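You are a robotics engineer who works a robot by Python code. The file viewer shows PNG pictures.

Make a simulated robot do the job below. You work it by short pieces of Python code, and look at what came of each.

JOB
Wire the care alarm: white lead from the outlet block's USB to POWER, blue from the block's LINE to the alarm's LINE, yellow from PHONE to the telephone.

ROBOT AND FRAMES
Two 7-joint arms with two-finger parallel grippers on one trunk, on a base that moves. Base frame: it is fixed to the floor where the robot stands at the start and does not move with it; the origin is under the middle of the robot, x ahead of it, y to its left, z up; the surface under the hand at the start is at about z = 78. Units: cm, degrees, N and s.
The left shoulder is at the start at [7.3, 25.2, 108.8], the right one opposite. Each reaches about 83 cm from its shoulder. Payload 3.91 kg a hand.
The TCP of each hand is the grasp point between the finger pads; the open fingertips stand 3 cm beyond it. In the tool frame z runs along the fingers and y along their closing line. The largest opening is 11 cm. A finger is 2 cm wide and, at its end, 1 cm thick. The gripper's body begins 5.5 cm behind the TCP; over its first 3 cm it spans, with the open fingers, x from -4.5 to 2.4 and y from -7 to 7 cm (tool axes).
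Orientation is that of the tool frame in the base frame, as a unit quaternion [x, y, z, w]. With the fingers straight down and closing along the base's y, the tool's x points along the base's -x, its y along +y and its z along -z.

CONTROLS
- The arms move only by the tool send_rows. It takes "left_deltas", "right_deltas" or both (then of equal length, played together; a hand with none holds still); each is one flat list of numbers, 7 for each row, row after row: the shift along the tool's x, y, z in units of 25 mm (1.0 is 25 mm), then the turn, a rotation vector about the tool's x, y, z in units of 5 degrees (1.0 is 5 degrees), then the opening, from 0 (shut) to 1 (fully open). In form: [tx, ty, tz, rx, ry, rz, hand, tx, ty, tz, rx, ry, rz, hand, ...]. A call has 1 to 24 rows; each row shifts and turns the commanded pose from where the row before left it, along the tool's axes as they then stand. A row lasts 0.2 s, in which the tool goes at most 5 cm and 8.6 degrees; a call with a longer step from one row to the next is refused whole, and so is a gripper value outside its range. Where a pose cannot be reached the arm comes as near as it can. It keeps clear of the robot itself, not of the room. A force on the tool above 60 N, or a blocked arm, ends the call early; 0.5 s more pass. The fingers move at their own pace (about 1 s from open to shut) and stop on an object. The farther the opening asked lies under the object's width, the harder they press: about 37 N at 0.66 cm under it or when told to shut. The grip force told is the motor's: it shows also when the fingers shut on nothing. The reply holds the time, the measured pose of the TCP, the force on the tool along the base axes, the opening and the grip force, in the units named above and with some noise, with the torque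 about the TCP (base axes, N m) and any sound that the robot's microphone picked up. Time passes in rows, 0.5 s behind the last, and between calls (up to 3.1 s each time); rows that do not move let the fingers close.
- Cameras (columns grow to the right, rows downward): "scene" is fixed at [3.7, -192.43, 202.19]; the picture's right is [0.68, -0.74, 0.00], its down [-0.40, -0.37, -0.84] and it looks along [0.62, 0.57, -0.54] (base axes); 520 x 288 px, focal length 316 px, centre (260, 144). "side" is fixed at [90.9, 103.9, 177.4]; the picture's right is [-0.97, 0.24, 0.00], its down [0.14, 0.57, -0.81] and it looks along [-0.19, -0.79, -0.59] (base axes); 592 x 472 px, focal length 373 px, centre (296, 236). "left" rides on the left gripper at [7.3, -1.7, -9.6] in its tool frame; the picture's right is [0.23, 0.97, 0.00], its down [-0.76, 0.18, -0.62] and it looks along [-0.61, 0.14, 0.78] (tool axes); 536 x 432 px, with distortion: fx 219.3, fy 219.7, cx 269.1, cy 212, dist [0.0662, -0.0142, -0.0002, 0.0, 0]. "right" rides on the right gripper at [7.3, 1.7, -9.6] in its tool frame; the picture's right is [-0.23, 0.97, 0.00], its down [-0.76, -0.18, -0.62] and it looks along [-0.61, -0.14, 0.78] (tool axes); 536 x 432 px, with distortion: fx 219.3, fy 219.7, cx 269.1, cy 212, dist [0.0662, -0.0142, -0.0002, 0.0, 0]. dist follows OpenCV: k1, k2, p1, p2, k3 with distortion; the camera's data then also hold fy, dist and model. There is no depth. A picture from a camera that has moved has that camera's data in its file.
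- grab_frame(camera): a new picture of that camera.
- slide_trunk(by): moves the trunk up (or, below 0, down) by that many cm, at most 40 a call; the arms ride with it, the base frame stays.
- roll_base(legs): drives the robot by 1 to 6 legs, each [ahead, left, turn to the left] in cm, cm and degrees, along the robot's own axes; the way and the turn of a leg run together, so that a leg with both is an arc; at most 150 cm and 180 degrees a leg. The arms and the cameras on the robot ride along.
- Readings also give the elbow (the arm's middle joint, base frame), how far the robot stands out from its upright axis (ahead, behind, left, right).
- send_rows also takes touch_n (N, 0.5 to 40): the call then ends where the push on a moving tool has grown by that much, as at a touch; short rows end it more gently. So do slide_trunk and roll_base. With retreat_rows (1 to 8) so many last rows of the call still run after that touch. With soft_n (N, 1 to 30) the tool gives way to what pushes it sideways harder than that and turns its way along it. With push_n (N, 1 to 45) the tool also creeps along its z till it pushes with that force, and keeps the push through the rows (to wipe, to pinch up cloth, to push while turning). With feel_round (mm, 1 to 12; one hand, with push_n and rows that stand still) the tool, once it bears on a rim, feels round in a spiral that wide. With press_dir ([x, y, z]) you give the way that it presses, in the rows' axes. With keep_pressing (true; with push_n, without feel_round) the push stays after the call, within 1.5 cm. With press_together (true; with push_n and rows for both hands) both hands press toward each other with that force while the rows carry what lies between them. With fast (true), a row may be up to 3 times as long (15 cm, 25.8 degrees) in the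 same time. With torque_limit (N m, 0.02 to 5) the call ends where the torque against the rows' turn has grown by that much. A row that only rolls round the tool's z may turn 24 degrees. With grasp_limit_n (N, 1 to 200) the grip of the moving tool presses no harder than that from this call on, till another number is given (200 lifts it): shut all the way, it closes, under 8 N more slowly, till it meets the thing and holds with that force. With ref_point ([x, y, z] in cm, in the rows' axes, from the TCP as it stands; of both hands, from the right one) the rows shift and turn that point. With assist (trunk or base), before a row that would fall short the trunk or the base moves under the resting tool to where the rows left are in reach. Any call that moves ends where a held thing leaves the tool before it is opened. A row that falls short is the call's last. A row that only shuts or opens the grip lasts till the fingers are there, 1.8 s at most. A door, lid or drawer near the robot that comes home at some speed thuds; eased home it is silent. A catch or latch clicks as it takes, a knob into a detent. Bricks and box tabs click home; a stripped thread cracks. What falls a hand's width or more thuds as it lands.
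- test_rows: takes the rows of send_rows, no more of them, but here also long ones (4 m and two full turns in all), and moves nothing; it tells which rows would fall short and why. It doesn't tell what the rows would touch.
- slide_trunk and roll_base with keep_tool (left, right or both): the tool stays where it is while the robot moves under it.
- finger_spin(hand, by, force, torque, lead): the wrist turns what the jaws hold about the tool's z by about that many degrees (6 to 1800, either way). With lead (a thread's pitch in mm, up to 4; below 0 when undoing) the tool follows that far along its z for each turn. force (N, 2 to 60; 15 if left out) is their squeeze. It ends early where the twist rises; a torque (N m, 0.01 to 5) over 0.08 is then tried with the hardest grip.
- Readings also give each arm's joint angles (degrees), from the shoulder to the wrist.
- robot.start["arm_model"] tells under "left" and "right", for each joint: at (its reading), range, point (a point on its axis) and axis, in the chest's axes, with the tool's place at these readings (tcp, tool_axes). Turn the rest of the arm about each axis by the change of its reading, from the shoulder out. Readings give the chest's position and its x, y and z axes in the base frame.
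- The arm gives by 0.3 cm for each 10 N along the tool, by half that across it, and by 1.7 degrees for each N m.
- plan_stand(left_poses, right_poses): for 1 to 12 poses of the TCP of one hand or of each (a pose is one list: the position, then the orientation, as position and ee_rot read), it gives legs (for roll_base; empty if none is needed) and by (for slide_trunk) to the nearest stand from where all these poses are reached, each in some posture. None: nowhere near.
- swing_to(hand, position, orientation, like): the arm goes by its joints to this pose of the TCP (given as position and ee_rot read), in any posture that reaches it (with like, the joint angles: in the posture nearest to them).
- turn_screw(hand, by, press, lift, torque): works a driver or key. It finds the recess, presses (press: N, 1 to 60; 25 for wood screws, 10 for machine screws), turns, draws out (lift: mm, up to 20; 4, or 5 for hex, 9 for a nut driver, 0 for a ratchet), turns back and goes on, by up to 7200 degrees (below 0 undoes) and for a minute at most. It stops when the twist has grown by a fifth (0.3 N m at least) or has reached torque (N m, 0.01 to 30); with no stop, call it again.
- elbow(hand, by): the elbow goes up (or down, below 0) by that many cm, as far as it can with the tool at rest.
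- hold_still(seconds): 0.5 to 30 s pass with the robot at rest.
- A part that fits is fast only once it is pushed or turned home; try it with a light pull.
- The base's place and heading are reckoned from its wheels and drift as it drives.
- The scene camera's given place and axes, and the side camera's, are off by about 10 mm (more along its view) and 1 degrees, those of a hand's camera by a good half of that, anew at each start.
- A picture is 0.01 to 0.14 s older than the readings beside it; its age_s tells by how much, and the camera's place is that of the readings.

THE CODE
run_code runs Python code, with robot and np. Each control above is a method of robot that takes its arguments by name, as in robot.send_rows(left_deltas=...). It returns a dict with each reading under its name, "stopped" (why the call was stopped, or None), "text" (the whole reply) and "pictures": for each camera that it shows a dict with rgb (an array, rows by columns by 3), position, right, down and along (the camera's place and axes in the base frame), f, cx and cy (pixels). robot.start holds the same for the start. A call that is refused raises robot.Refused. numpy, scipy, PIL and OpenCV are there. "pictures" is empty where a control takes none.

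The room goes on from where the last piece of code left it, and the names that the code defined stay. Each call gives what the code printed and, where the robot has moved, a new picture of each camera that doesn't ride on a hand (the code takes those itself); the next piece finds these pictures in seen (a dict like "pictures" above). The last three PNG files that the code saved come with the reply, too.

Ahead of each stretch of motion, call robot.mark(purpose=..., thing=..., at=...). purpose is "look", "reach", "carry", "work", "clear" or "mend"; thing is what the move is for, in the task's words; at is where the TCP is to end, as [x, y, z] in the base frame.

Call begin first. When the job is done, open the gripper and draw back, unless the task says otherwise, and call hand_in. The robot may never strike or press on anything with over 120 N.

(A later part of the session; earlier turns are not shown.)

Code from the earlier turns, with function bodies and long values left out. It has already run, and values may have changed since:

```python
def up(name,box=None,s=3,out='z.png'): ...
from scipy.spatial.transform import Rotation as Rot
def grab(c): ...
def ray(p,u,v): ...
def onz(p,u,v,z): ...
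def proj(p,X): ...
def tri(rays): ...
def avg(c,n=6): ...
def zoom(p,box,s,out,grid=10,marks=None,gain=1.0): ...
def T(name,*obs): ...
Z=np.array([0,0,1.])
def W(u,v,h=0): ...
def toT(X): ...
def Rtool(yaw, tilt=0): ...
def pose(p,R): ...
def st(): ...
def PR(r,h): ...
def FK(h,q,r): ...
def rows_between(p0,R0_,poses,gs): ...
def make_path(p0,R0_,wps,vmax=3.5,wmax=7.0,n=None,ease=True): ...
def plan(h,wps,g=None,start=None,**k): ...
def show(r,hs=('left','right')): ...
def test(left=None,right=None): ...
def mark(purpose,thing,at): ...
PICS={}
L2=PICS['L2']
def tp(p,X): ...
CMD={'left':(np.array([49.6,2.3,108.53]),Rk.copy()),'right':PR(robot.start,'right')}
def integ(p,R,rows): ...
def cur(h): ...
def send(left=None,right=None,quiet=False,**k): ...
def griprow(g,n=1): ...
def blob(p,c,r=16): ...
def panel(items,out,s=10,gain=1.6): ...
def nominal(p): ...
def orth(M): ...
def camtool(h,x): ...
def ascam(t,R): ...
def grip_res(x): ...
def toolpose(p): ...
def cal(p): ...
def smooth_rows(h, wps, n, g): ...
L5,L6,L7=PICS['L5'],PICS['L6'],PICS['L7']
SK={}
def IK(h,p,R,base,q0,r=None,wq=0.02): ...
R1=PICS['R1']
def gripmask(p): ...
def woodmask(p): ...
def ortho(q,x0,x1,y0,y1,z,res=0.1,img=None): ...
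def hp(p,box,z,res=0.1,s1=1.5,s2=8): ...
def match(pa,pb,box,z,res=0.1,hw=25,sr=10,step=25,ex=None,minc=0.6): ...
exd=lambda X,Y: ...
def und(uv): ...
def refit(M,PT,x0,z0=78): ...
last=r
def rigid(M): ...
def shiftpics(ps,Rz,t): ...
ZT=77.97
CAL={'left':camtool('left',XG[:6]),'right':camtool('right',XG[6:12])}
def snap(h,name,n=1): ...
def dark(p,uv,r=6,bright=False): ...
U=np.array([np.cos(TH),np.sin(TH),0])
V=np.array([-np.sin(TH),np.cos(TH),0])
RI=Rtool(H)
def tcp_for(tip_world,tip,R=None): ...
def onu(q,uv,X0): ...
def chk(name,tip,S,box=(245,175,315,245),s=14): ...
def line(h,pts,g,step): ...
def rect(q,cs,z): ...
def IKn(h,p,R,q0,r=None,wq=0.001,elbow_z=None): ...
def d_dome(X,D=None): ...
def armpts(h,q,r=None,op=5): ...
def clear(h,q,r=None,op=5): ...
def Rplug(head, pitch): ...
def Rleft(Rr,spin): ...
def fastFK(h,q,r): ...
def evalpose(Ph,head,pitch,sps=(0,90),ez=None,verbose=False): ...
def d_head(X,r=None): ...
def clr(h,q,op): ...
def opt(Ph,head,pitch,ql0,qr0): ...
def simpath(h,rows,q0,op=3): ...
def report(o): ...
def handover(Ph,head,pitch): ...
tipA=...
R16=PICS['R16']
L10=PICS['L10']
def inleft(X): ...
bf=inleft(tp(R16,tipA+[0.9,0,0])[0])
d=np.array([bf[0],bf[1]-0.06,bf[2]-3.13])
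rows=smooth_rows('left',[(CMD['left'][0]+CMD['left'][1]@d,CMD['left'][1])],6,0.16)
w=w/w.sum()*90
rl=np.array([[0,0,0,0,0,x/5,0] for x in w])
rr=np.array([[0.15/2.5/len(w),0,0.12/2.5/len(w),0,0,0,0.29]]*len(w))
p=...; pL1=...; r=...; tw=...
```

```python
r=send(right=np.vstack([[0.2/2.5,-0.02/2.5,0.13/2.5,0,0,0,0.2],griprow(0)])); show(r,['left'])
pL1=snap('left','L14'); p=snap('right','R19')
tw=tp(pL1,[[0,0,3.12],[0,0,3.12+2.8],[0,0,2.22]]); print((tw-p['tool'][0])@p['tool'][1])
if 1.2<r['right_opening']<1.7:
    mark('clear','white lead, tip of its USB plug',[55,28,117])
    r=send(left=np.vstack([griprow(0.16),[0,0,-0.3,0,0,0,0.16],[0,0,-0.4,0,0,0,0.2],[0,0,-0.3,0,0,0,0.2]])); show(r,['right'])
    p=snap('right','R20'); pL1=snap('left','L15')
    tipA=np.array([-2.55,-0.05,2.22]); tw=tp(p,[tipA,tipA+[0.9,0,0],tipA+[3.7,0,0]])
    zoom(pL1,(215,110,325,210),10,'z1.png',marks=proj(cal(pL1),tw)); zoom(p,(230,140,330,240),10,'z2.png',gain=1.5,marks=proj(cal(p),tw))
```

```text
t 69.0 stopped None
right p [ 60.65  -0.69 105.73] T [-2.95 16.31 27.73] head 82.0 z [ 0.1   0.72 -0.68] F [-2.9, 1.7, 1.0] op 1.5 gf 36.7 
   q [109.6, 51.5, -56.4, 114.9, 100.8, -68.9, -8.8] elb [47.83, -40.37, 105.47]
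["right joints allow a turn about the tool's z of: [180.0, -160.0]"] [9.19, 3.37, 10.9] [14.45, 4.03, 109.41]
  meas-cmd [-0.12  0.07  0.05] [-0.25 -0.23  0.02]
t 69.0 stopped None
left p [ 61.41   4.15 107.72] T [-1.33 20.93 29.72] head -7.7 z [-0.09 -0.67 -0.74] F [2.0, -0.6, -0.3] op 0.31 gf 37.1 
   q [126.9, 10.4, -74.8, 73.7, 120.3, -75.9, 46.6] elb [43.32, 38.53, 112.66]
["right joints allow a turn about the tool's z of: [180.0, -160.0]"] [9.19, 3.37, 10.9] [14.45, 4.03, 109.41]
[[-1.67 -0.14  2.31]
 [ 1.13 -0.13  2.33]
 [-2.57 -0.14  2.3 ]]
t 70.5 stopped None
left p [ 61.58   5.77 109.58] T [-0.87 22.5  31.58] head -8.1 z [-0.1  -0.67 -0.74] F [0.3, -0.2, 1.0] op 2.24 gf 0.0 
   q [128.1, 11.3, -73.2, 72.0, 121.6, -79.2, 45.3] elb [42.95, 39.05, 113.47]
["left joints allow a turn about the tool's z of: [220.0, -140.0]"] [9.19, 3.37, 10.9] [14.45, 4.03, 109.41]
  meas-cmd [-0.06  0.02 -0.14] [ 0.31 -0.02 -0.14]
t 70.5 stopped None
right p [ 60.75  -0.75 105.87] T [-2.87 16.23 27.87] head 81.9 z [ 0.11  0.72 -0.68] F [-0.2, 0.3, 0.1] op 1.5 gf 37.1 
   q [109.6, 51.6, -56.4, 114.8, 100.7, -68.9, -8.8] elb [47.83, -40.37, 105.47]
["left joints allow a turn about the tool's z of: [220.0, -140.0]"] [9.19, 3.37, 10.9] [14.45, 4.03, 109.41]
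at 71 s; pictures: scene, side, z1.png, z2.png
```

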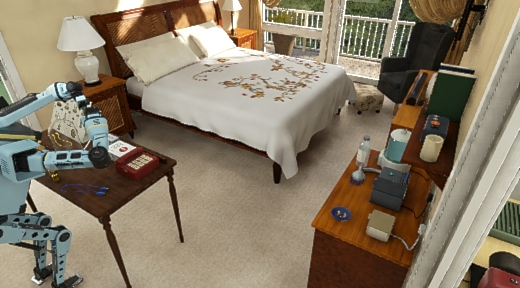

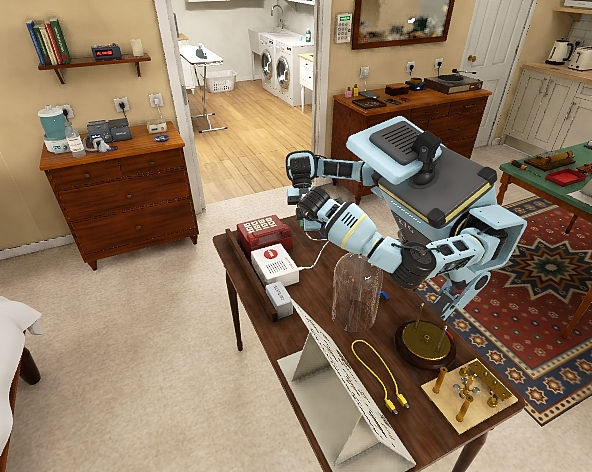

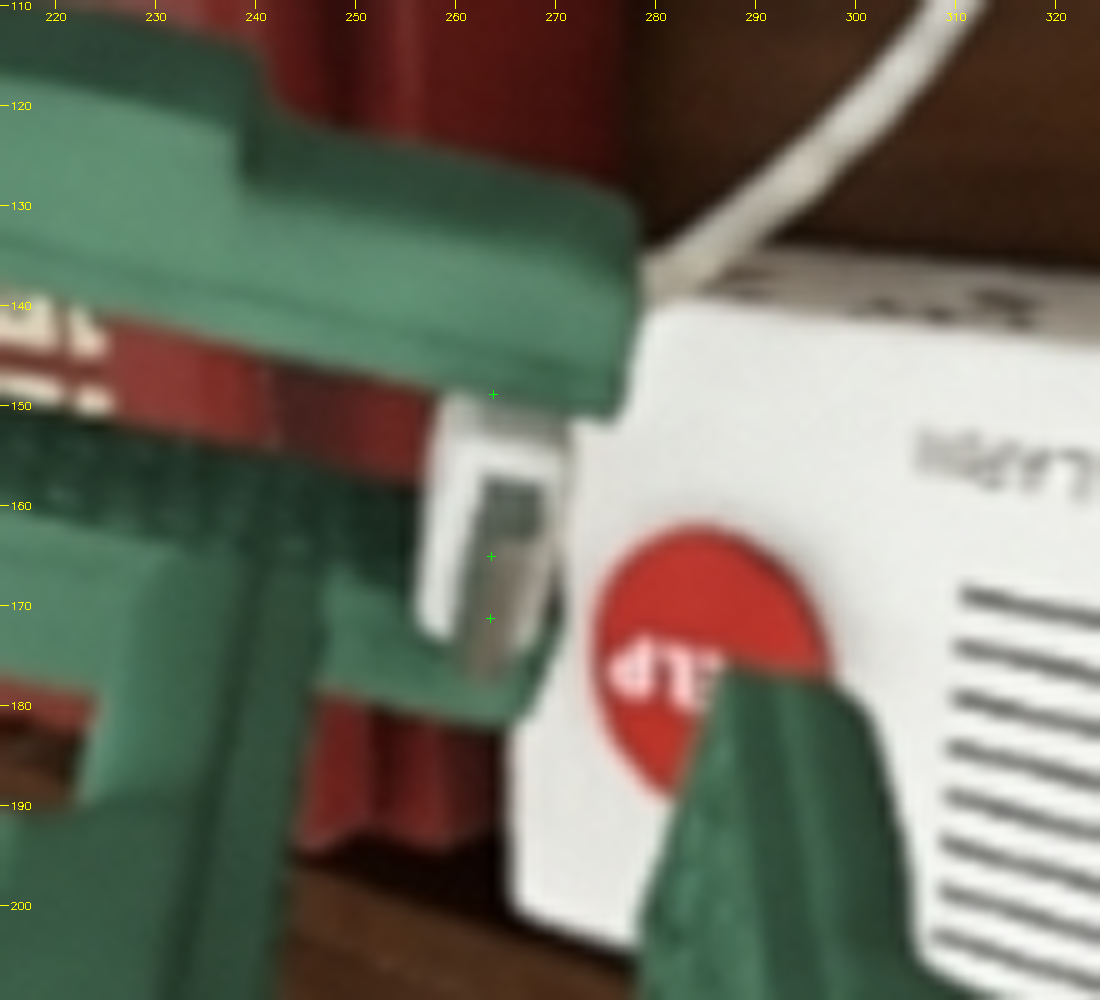

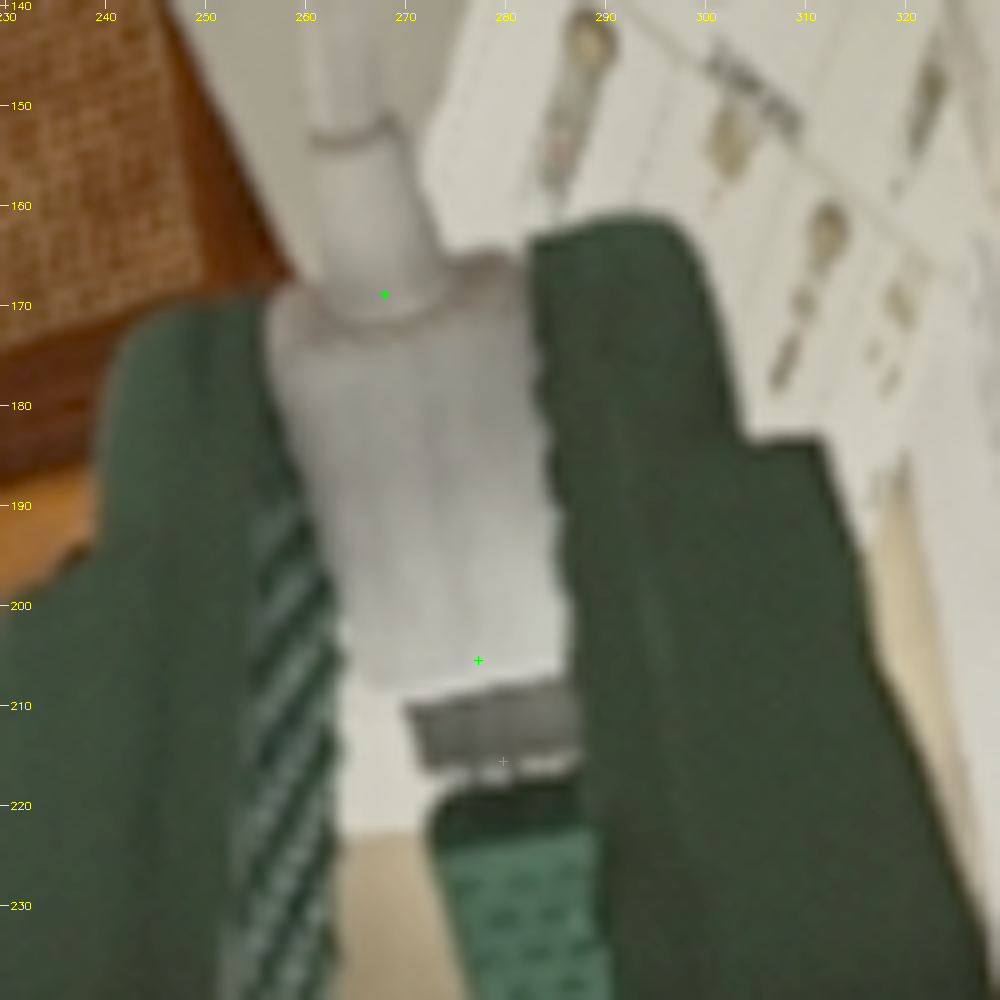

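```python
SK['bUSB']=W(9.0,29.25,3.65); SK['bLINE']=W(9.0,23.63,3.65)
qL=np.array(last['left_joint angles']); qR=np.array(last['right_joint angles'])
LSB=np.array([58,27,117.]); 
rl=smooth_rows('left',[(np.array([62,14,114.]),CMD['left'][1]),(LSB,CMD['left'][1])],14,0.2); rl=np.vstack([rl,griprow(0.2,10)]); report(simpath('left',rl[:14],qL))
P1=tcp_for(SK['bUSB']-2.2*U-4.6*V+0.15*Z,tipA)
rr=smooth_rows('right',[(W(-8,12,17),Rtool(50,18)),(W(-4.5,19,8.5),Rtool(22,2)),(W(0.5,23.5,6.5),RI),(P1,RI)],24,0); report(simpath('right',rr,qR)); print(np.linalg.norm(rr[:,3:6],axis=1).max()*5)
if test(left=rl,right=rr) and np.linalg.norm(rr[:,3:6],axis=1).max()*5<8.6:
    mark('carry','white lead, its USB plug to the block',tcp_for(SK['bUSB']+0.9*U,tipA))
    r=send(left=rl,right=rr); print(clear('left',r['left_joint angles']),clear('right',r['right_joint angles']))
    p=snap('right','R21'); q=cal(p); zoom(p,(0,0,536,300),2,'z1.png',grid=20,gain=1.1); zoom(p,(220,150,400,265),7,'z2.png',marks=proj(q,[SK['bUSB'],SK['bLINE'],tp(p,tipA)[0]]))
```

```text
min dome 7.2 head 8.9 err 0.0 end q [132.  35. -66.  75. 131. -98.  37.] elb [ 35.8   50.9  114.96] q6 [-79, -83, -90, -95, -98]
 min dome 4.7 head 8.9 err 0.0 end q [109.  14. -80.  76.  77. -93.  61.] elb [ 53.68 -19.33 101.92] q6 [-68, -70, -76, -85, -91, -95, -95, -93]
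6.05267669635154
TEST 24 every row is in reach
t 75.7 stopped None
left p [ 57.93  26.89 117.01] T [-0.65 43.93 39.01] head -8.1 z [-0.1  -0.68 -0.73] F [0.7, -1.0, -0.4] op 2.24 gf 0.0 
   q [132.0, 34.9, -66.6, 74.9, 130.9, -98.4, 37.4] elb [35.9, 50.89, 115.3]
right p [66.27  8.79 84.04] T [ 4.28 24.62  6.04] head 10.4 z [ 0. -0. -1.] F [1.2, -0.1, 0.6] op 1.5 gf 37.2 
   q [108.7, 14.1, -80.3, 76.0, 76.6, -93.7, 61.1] elb [53.55, -19.34, 101.94]
["left joints allow a turn about the tool's z of: [220.0, -150.0]", "right joints allow a turn about the tool's z of: [110.0, -230.0]"] [9.19, 3.36, 10.9] [14.44, 4.02, 109.45]
  meas-cmd [-0.07 -0.11  0.01] [-0.05  0.   -0.13]
  meas-cmd [ 0.05 -0.07  0.02] [-0.21 -0.25  0.04]
{'dome': 10.1, 'head': 10.3, 'table': 23.9} {'dome': 5.0, 'head': 18.6, 'table': 2.7}
at 76 s; pictures: scene, side, z1.png, z2.png
```

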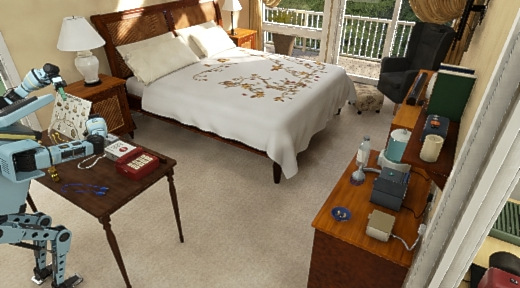

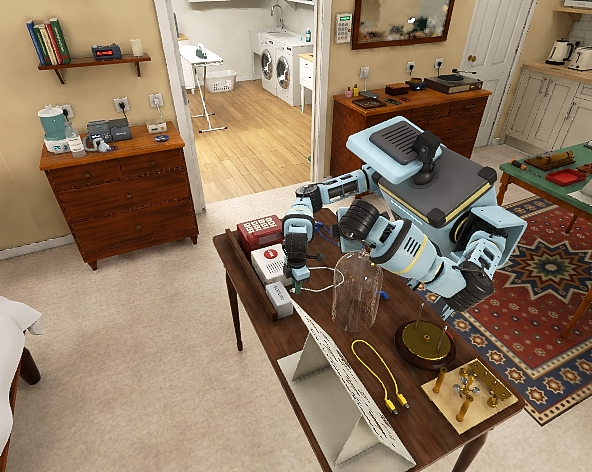

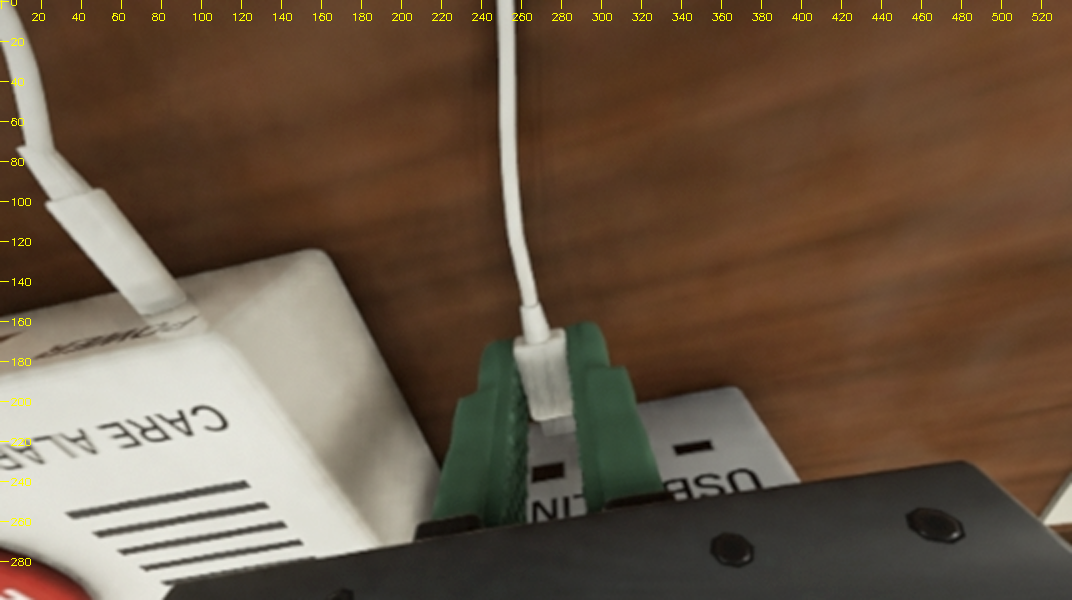

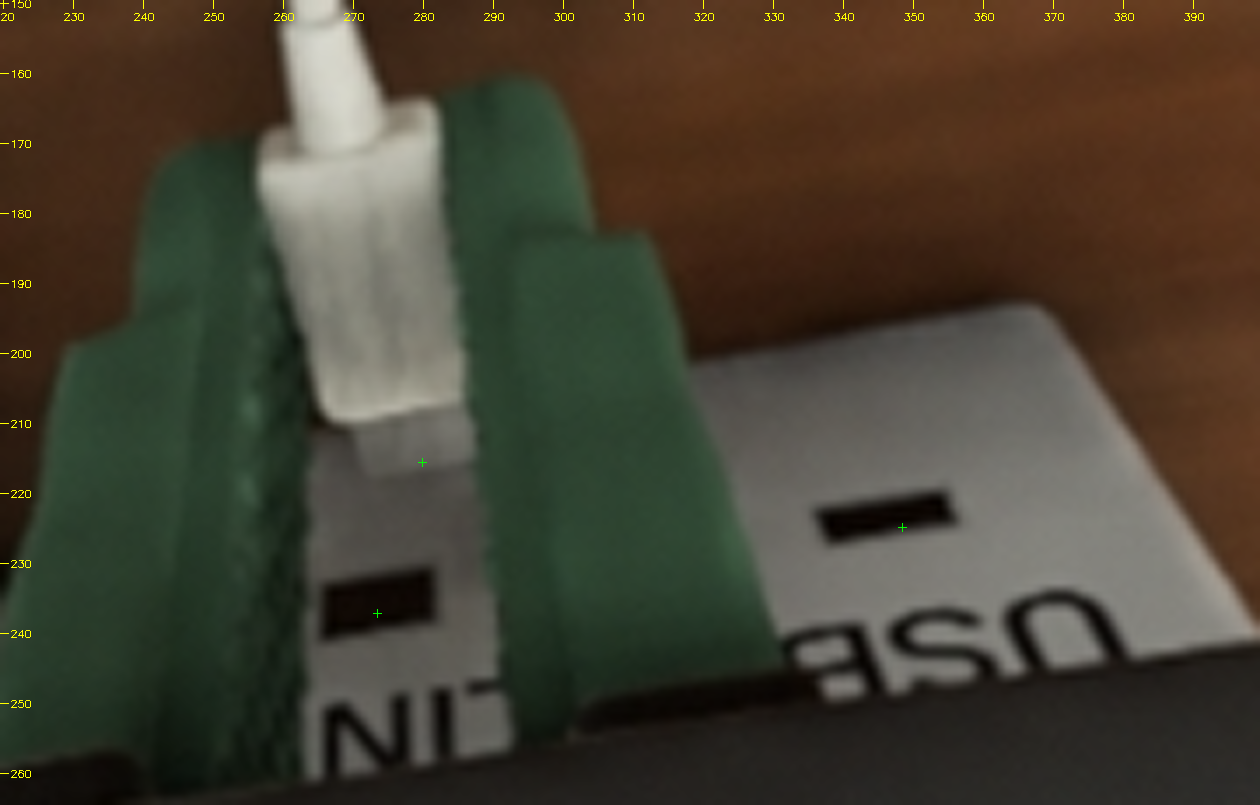

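```python
R21=PICS['R21']; q=cal(R21)
us=dark(R21,(346.1,223.4),13); print(us)
for uv in [(320,200.7),(345,196),(362,193),(266,210.7)]: print(toT(onz(q,*uv,ZT)))
for h in (3.5,3.6,3.7): print(toT(onz(q,*us,78+h)),toT(onz(q,273.6,235.8,78+h)))
print(toT(T('bLINE',(q,273.6,235.8),(cal(L7),173.8,200.3),(cal(L2),277.2,197.3))))
pl_=snap('left','L16'); zoom(pl_,(150,60,420,260),5,'z2.png',marks=proj(cal(pl_),[SK['bUSB'],SK['bLINE'],tp(R21,tipA)[0]]))
tc=ascam(*CAL['right']); print([onz(tc,*uv,2.0) for uv in [(272,217.2),(286.5,215),(270,210.3)]])
```

```text
(np.float64(345.8829938417812), np.float64(223.35684874102685))
[ 9.16 27.87 -0.03]
[ 9.15 30.   -0.03]
[ 9.17 31.39 -0.03]
[ 9.17 22.99 -0.03]
[ 8.96 29.11  3.5 ] [ 9.01 23.65  3.5 ]
[ 8.86 29.08  3.6 ] [ 8.91 23.67  3.6 ]
[ 8.76 29.06  3.7 ] [ 8.81 23.69  3.7 ]
bLINE [71.12  8.65 81.55] [0.06 0.13 0.08]
[ 9.03 23.61  3.55]
[array([-2.39, -0.58,  2.  ]), array([-2.42,  0.43,  2.  ]), array([-1.76, -0.59,  2.  ])]
at 76 s; pictures: z2.png
```

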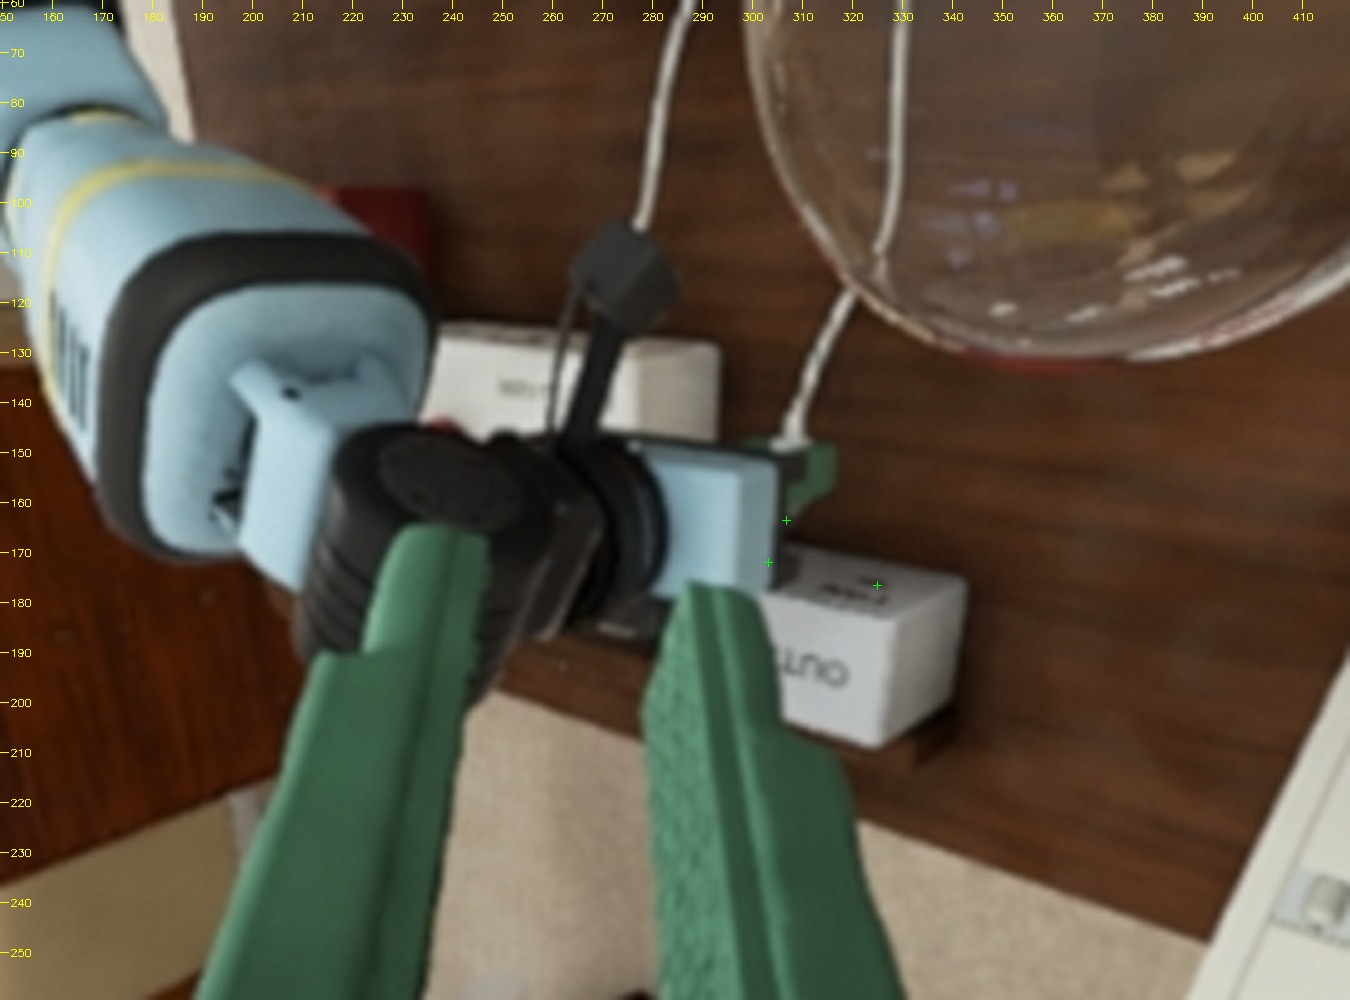

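```python
SK['bUSB']=W(8.91,29.09,3.56); SK['bLINE']=W(8.93,23.66,3.56)
for k,v in (('POWER',14.62),('LINE',9.06),('PHONE',3.45)): SK[k]=W(0.15,v,3.56)
tipA=np.array([-2.52,-0.02,2.22])
def cmd_from(h,p):
    # let the commanded pose stand for the measured one, so that steady errors are made up
    CMD[h]=p['tool']
cmd_from('right',R21)
P2_=tcp_for(SK['bUSB']-0.5*U,tipA)
r=send(right=smooth_rows('right',[(P2_-0.7*U-0.8*V,RI),(P2_,RI)],6,0))
p=chk('R22',tipA,SK['bUSB'])
```

```text
t 77.4 stopped None
right p [67.03 13.57 83.82] T [ 5.9  29.19  5.82] head 10.4 z [-0. -0. -1.] F [-0.2, -0.8, -0.3] op 1.5 gf 37.4 
   q [109.1, 5.0, -80.0, 64.0, 75.7, -92.8, 58.2] elb [52.89, -14.11, 101.9]
["right joints allow a turn about the tool's z of: [130.0, -230.0]"] [9.19, 3.36, 10.9] [14.44, 4.03, 109.45]
  meas-cmd [-0.01  0.07  0.04] [-0.02  0.23  0.04]
tip-socket (u,v,h) [-0.45  0.1   0.04] rot err [0.29 0.11 0.06] read-pic [-0.08 -0.04 -0.01]
at 77 s; pictures: scene, side, z1.png
```

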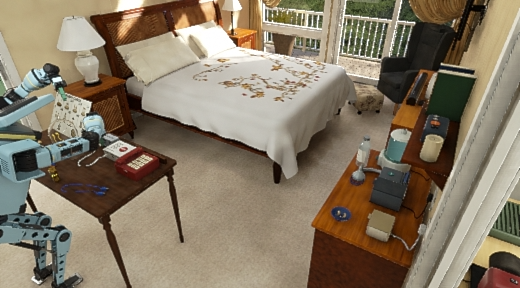

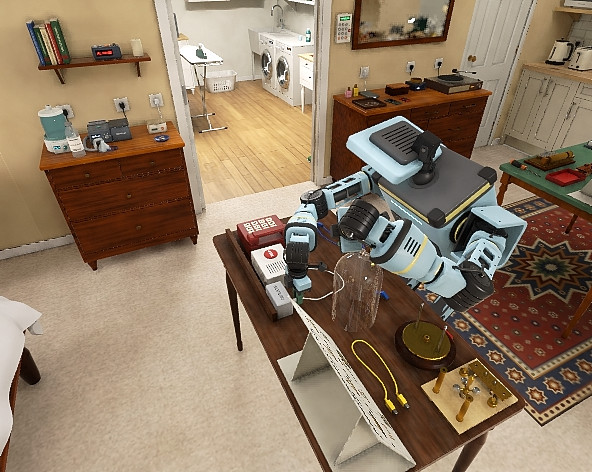

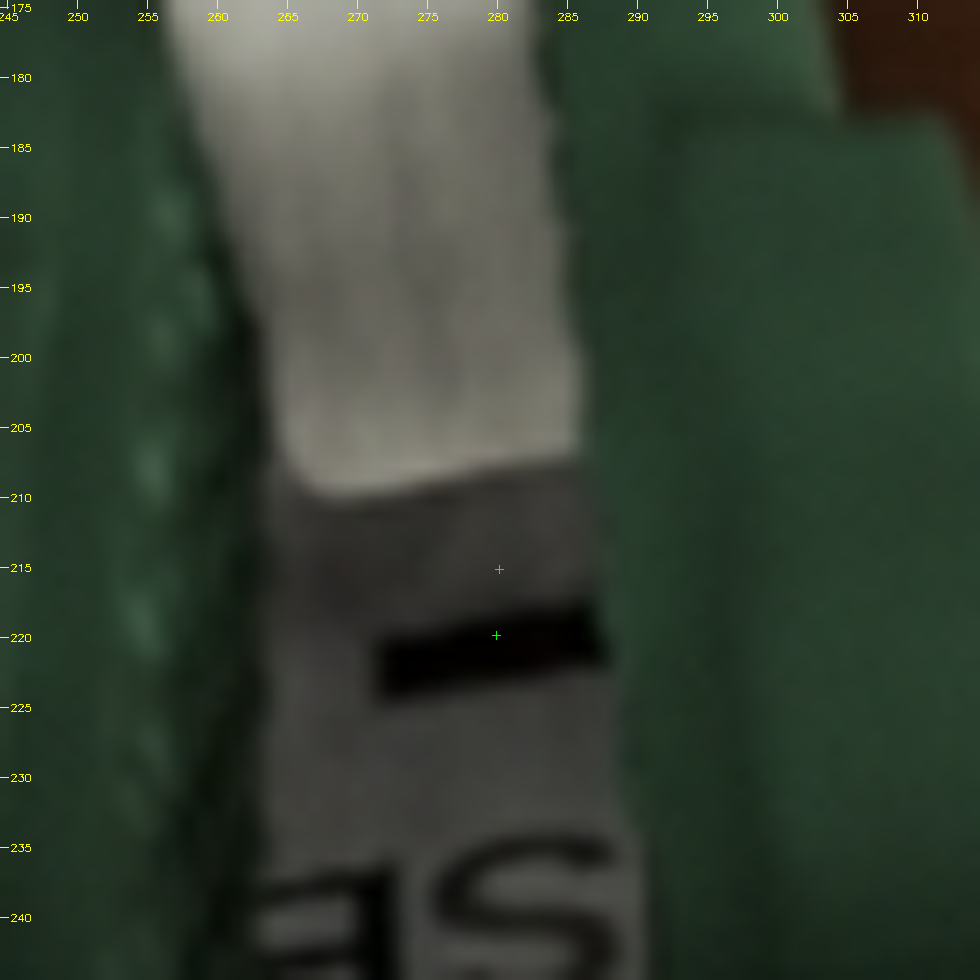

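```python
mark('work','white lead, its USB plug into USB',tcp_for(SK['bUSB']+0.9*U,tipA))
c=CMD['right'][0]; a=c+0.2*U-0.06*V
r=send(right=line('right',[a,a+1.65*U],0,0.25),touch_n=20); print(r['right_ft_torque'])
p=chk('R23',tipA,SK['bUSB'])
```

```text
t 79.4 stopped None
right p [68.37 13.7  83.83] T [ 7.24 29.07  5.83] head 10.4 z [-0.01 -0.01 -1.  ] F [-11.8, -7.5, 3.1] op 1.5 gf 37.0 
   q [109.7, 2.4, -79.6, 57.1, 75.9, -92.8, 54.0] elb [53.02, -12.44, 102.34]
["right joints allow a turn about the tool's z of: [120.0, -220.0]", 'heard: snap'] [9.18, 3.36, 10.9] [14.35, 4.09, 109.33]
  meas-cmd [-0.5  -0.07  0.05] [-0.41  0.77  0.04]
[-0.17, 0.24, -0.08]
tip-socket (u,v,h) [ 0.87 -0.05  0.05] rot err [-0.21  0.76  0.05] read-pic [-0.12  0.   -0.06]
at 79 s; pictures: scene, side, z1.png
```

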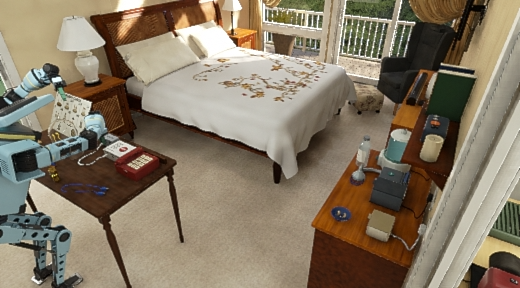

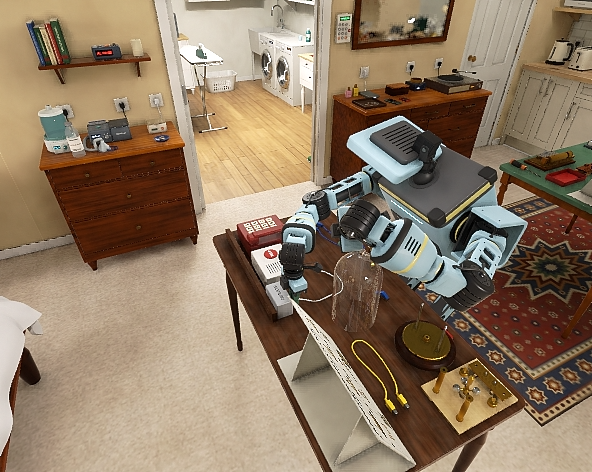

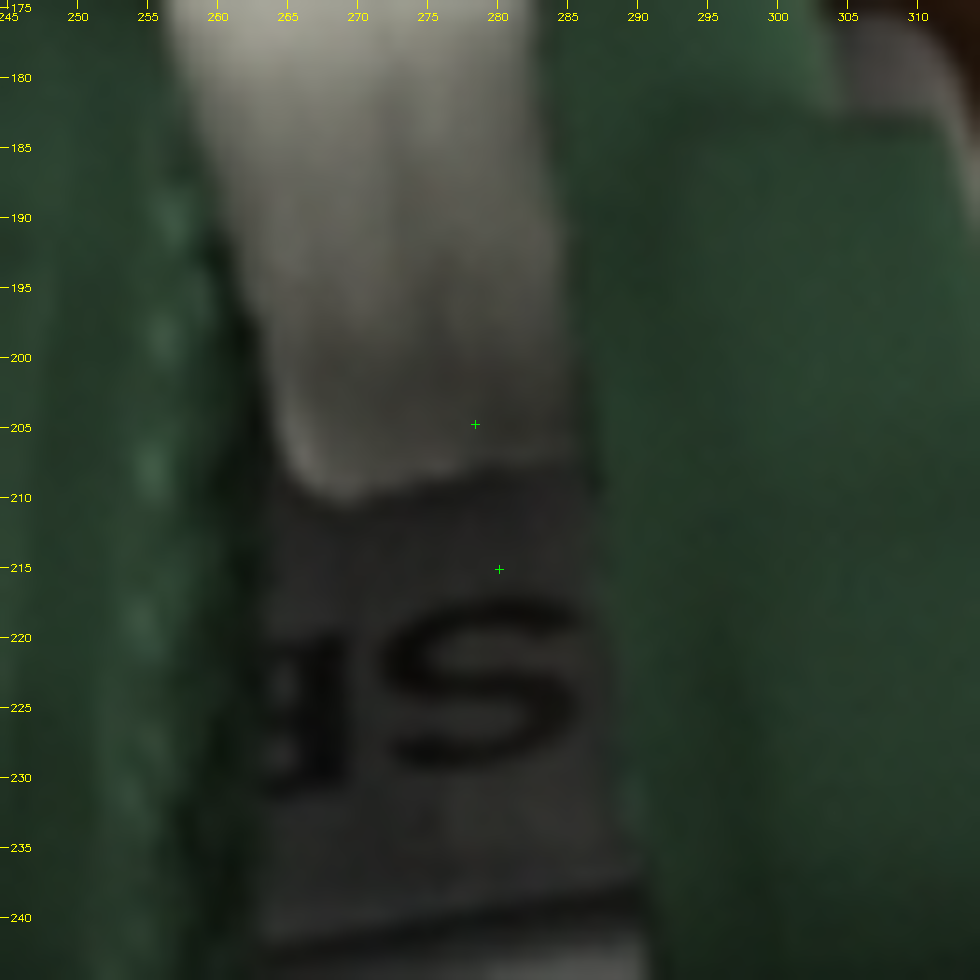

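```python
c=CMD['right'][0]
r=send(right=np.vstack([line('right',[c-0.6*U-0.06*V+0.04*Z],0,0.3),griprow(0,3)])); print('pull',np.array(r['right_contact_force'])@U)
p=chk('R24',tipA,SK['bUSB'])
r1=cal(R1)
rect(r1,[(121.5,52),(104.7,76.5),(119,90),(135.2,65.5)],ZT+1.4); rect(r1,[(164.7,95),(148,115.5),(159.5,126),(175.7,106)],ZT+1.4)
zoom(grab('side'),(280,205,370,315),10,'z2.png',gain=1.2)
```

```text
t 80.6 stopped None
right p [68.34 13.67 83.81] T [ 7.2  29.05  5.81] head 10.4 z [-0.  0. -1.] F [1.4, 3.1, -0.2] op 1.5 gf 37.6 
   q [109.5, 3.4, -79.5, 59.4, 75.4, -92.4, 55.1] elb [53.08, -13.13, 102.45]
["right joints allow a turn about the tool's z of: [120.0, -220.0]"] [9.2, 3.37, 11.0] [14.63, 4.13, 109.38]
  meas-cmd [ 0.05  0.07 -0.01] [0.22 0.13 0.04]
pull 1.936609409415476
tip-socket (u,v,h) [ 0.88 -0.04  0.07] rot err [0.28 0.02 0.06] read-pic [-0.12 -0.04 -0.08]
len 2.80901848393894 wid 1.2043675149343898 head -52.53785079611481 c [ 44.13 -32.92  79.37]
len 2.799192330653531 wid 1.2045446778361757 head -51.66763454170583 c [ 47.3  -30.5   79.37]
at 81 s; pictures: scene, side, z1.png, z2.png
```

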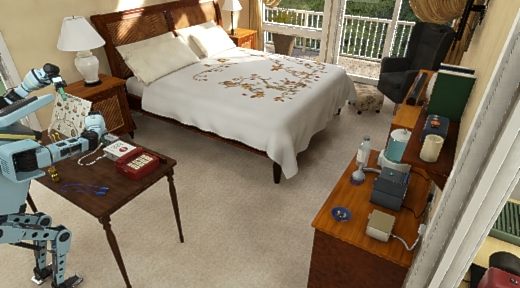

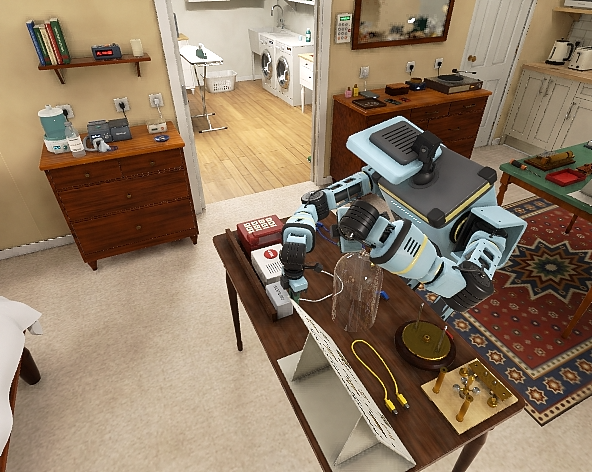

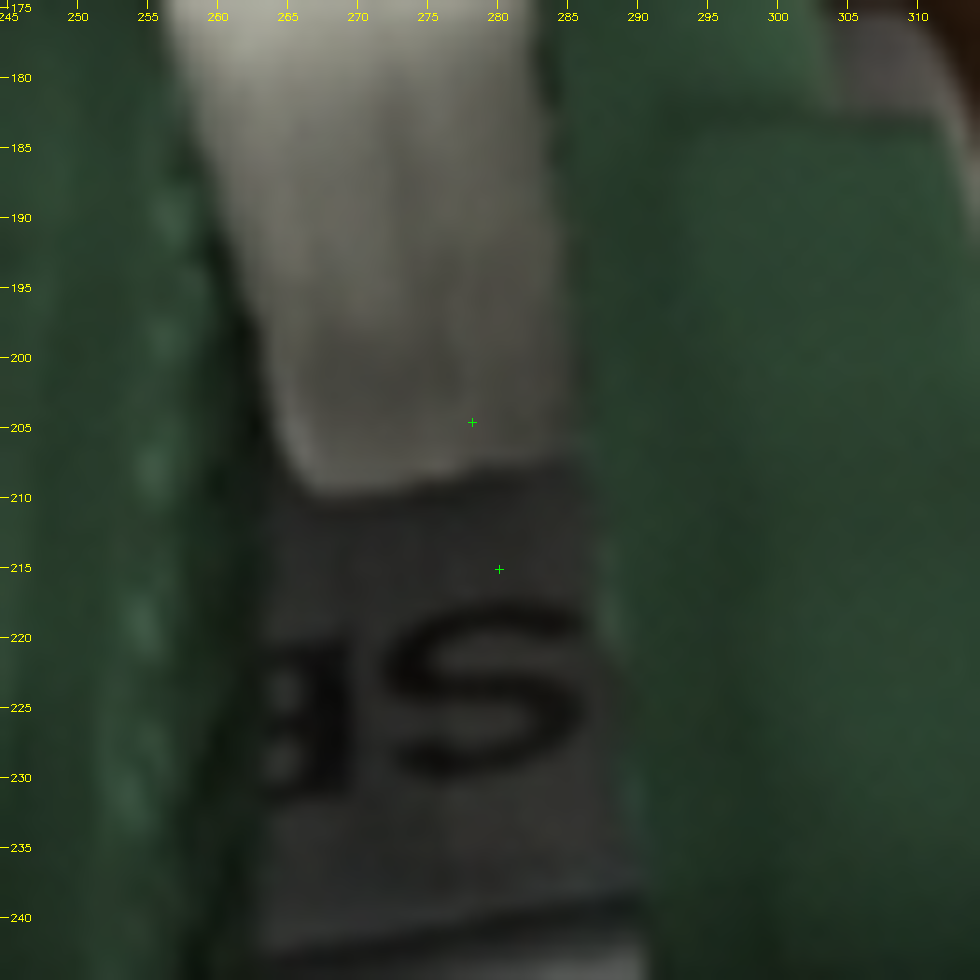

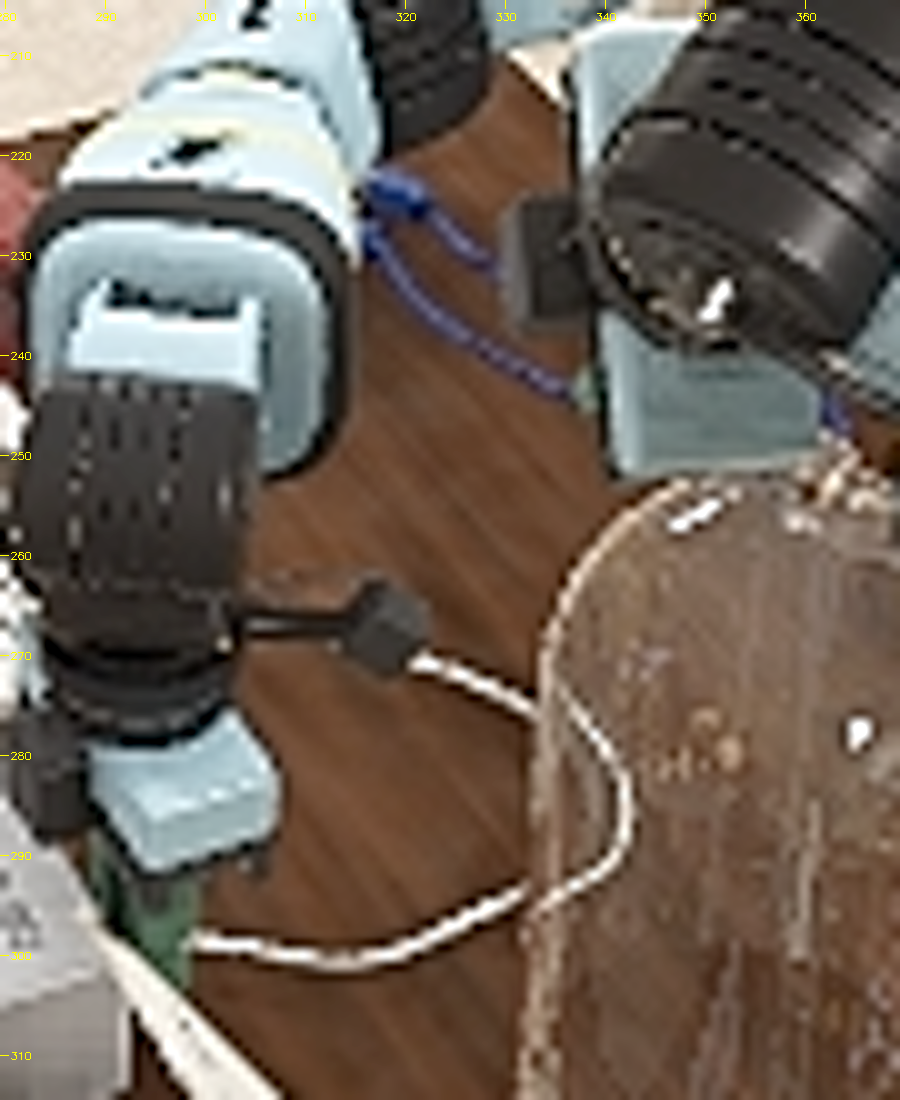

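```python
c=CMD['right'][0]
mark('clear','white lead, its USB plug',c+[0,0,4])
r=send(right=np.vstack([line('right',[c+0.08*U+0.06*V],0,0.3),griprow(0.3)]),quiet=True)
Rb2=Rtool(-52); Pb=np.array([47.3,-30.5,85.3])+Rb2[:,0]*0.3
mark('reach','blue lead',[47.1,-30.3,81.1])
c=CMD['right'][0]; qR=np.array(last['right_joint angles'])
rows=smooth_rows('right',[(c-0.6*U+[0,0,3.6],RI),(W(0,22,11.5),Rtool(3)),(W(-10,5,11.5),Rtool(-22)),(Pb,Rb2)],24,0.3)
report(simpath('right',rows,qR)); print(np.linalg.norm(rows[:,3:6],axis=1).max()*5,np.linalg.norm(rows[:,:3],axis=1).max()*2.5)
if test(right=rows):
    r=send(right=rows)
    p=snap('right','R25'); q=cal(p); zoom(p,(0,0,536,300),2,'z1.png',grid=20,gain=1.1); zoom(p,(205,100,325,205),10,'z2.png',gain=1.2)
```

```text
meas-cmd [-0.02  0.01  0.13] [0.22 0.13 0.04]
 min dome 2.3 head 13.4 err 0.0 end q [ 93.  96. -73. 139.  84. -81. 106.] elb [ 27.08 -53.16 109.52] q6 [-92, -96, -100, -102, -101, -97, -89, -82]
4.7619976891474805 3.3491188470488344
TEST 24 every row is in reach
t 86.6 stopped None
right p [ 46.94 -30.1   85.29] T [-21.75 -10.14   7.29] head -51.8 z [ 0.  0. -1.] F [0.2, 0.4, 0.7] op 3.26 gf 0.2 
   q [91.8, 96.4, -71.4, 139.1, 84.3, -80.7, 106.4] elb [27.07, -53.1, 109.18]
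["right joints allow a turn about the tool's z of: [60.0, -270.0]"] [9.19, 3.37, 11.0] [14.6, 4.1, 109.35]
  meas-cmd [-0.18  0.16 -0.01] [ 0.1  -0.05  0.2 ]
at 87 s; pictures: scene, side, z1.png, z2.png
```

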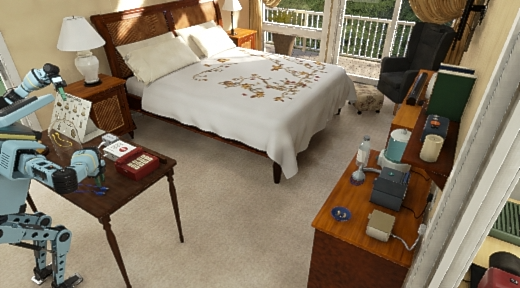

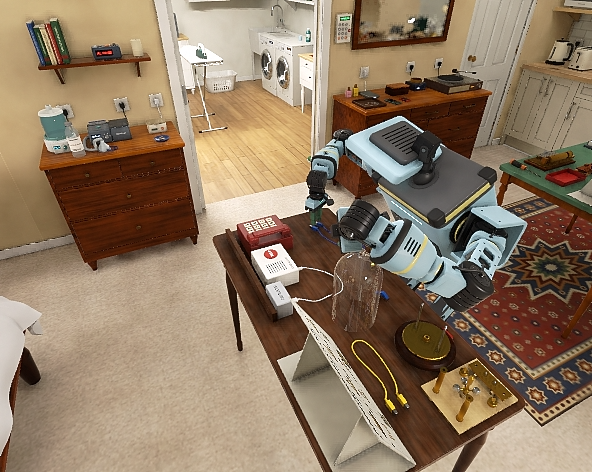

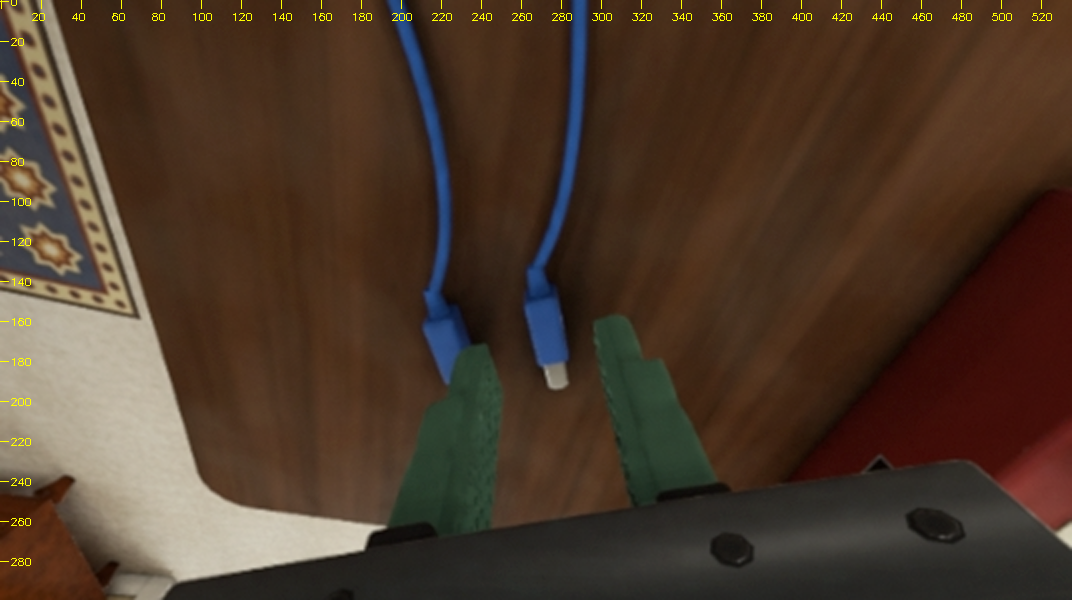

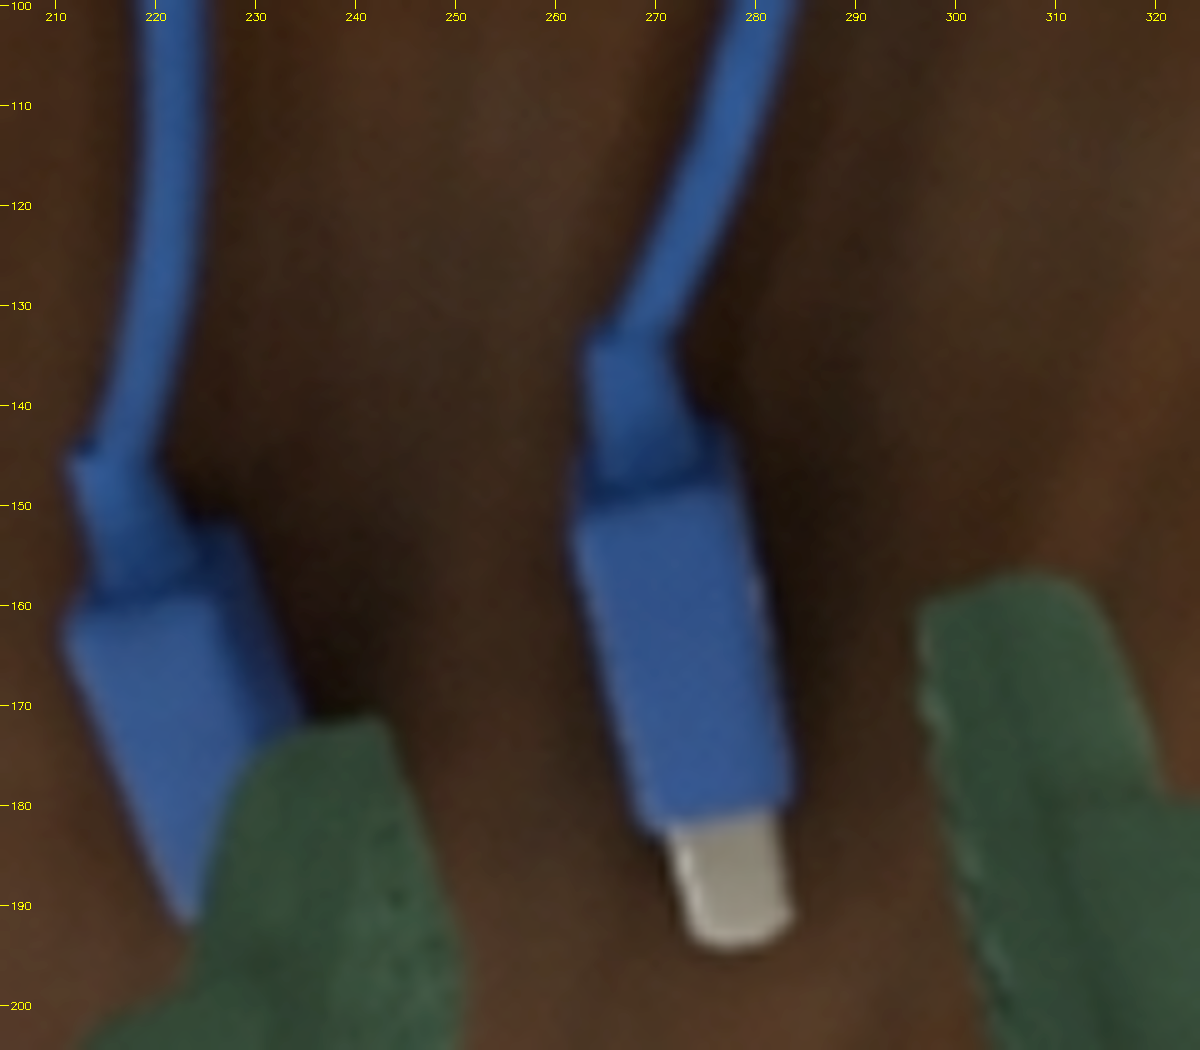

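```python
R25=PICS['R25']; q=cal(R25)
A_=T('rear R',(q,261.7,151.3),(r1,164.7,95)); B_=T('rear L',(q,277.6,148),(r1,175.7,106)); C_=T('front R',(q,268.5,183.3),(r1,148,115.5))
T('b1 rear R',(q,210.7,162),(r1,121.5,52)); T('b1 rear L',(q,225.3,159.3),(r1,135.2,65.5)); T('b1 rear L bottom',(q,228,151.5),(r1,142,64.7))
for z in (79.4,79.6): 
    rect(q,[(261.7,151.3),(268.5,183.3),(284,180),(277.6,148)],z); rect(q,[(271,182.3),(274,194.5),(284.3,192.5),(281.8,180.4)],z-0.2)
```

```text
rear R [ 47.05 -32.29  73.24] [0.02 0.02]
rear L [ 47.32 -29.68  77.78] [0.08 0.08]
front R [ 46.35 -29.32  84.59] [0.03 0.03]
b1 rear R [ 42.87 -32.59  78.7 ] [0.08 0.08]
b1 rear L [ 43.85 -32.17  78.1 ] [0.09 0.09]
b1 rear L bottom [ 43.88 -32.14  76.71] [0.04 0.04]
len 2.754081418509995 wid 1.2461120436735162 head -53.283420265756895 c [ 47.38 -30.61  79.4 ]
len 1.226169430367427 wid 0.9044308731149184 head -52.321278585838684 c [ 48.64 -32.27  79.2 ]
len 2.7188050081975077 wid 1.2301508743876217 head -53.28342026575686 c [ 47.33 -30.52  79.6 ]
len 1.2106623285207867 wid 0.8929927298083736 head -52.3212785858387 c [ 48.58 -32.16  79.4 ]
at 87 s; pictures: none, as the robot has not moved
```

```python
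def grasp(Pc,head,name,thing,g=0.26,back=0.27,hold=3.15):
    R=Rtool(head); G=np.r_[np.array(Pc[:2])+R[:2,0]*back,ZT+hold]
    mark('reach',thing,G)
    rows=np.vstack([smooth_rows('right',[(G+[0,0,1.8],R),(G,R)],7,g),griprow(0)])
    r=send(right=rows); p=snap('right',name); return p
cmd_from('right',R25)
p=grasp([47.34,-30.55],-53,'R26','blue lead')
tipR=np.array([-2.95,-0.05,2.35])
zoom(p,(230,130,330,240),10,'z1.png',gain=1.3,marks=proj(cal(p),tp(p,[[-2.92,-0.05,2.35-0.58],[-1.7,-0.05,2.35-0.8],[1.15,-0.05,2.35-0.8]])))
```

```text
t 88.8 stopped None
right p [ 47.1  -30.24  81.03] T [-21.62 -10.31   3.03] head -53.1 z [-0.01 -0.   -1.  ] F [-0.6, 0.1, 0.1] op 1.11 gf 37.4 
   q [86.8, 94.0, -75.3, 136.6, 77.4, -75.5, 108.6] elb [28.22, -52.57, 108.71]
["right joints allow a turn about the tool's z of: [60.0, -280.0]"] [9.19, 3.37, 10.9] [14.61, 4.1, 109.35]
  meas-cmd [-0.08  0.09 -0.09] [-0.15  0.46 -0.08]
at 89 s; pictures: scene, side, z1.png
```

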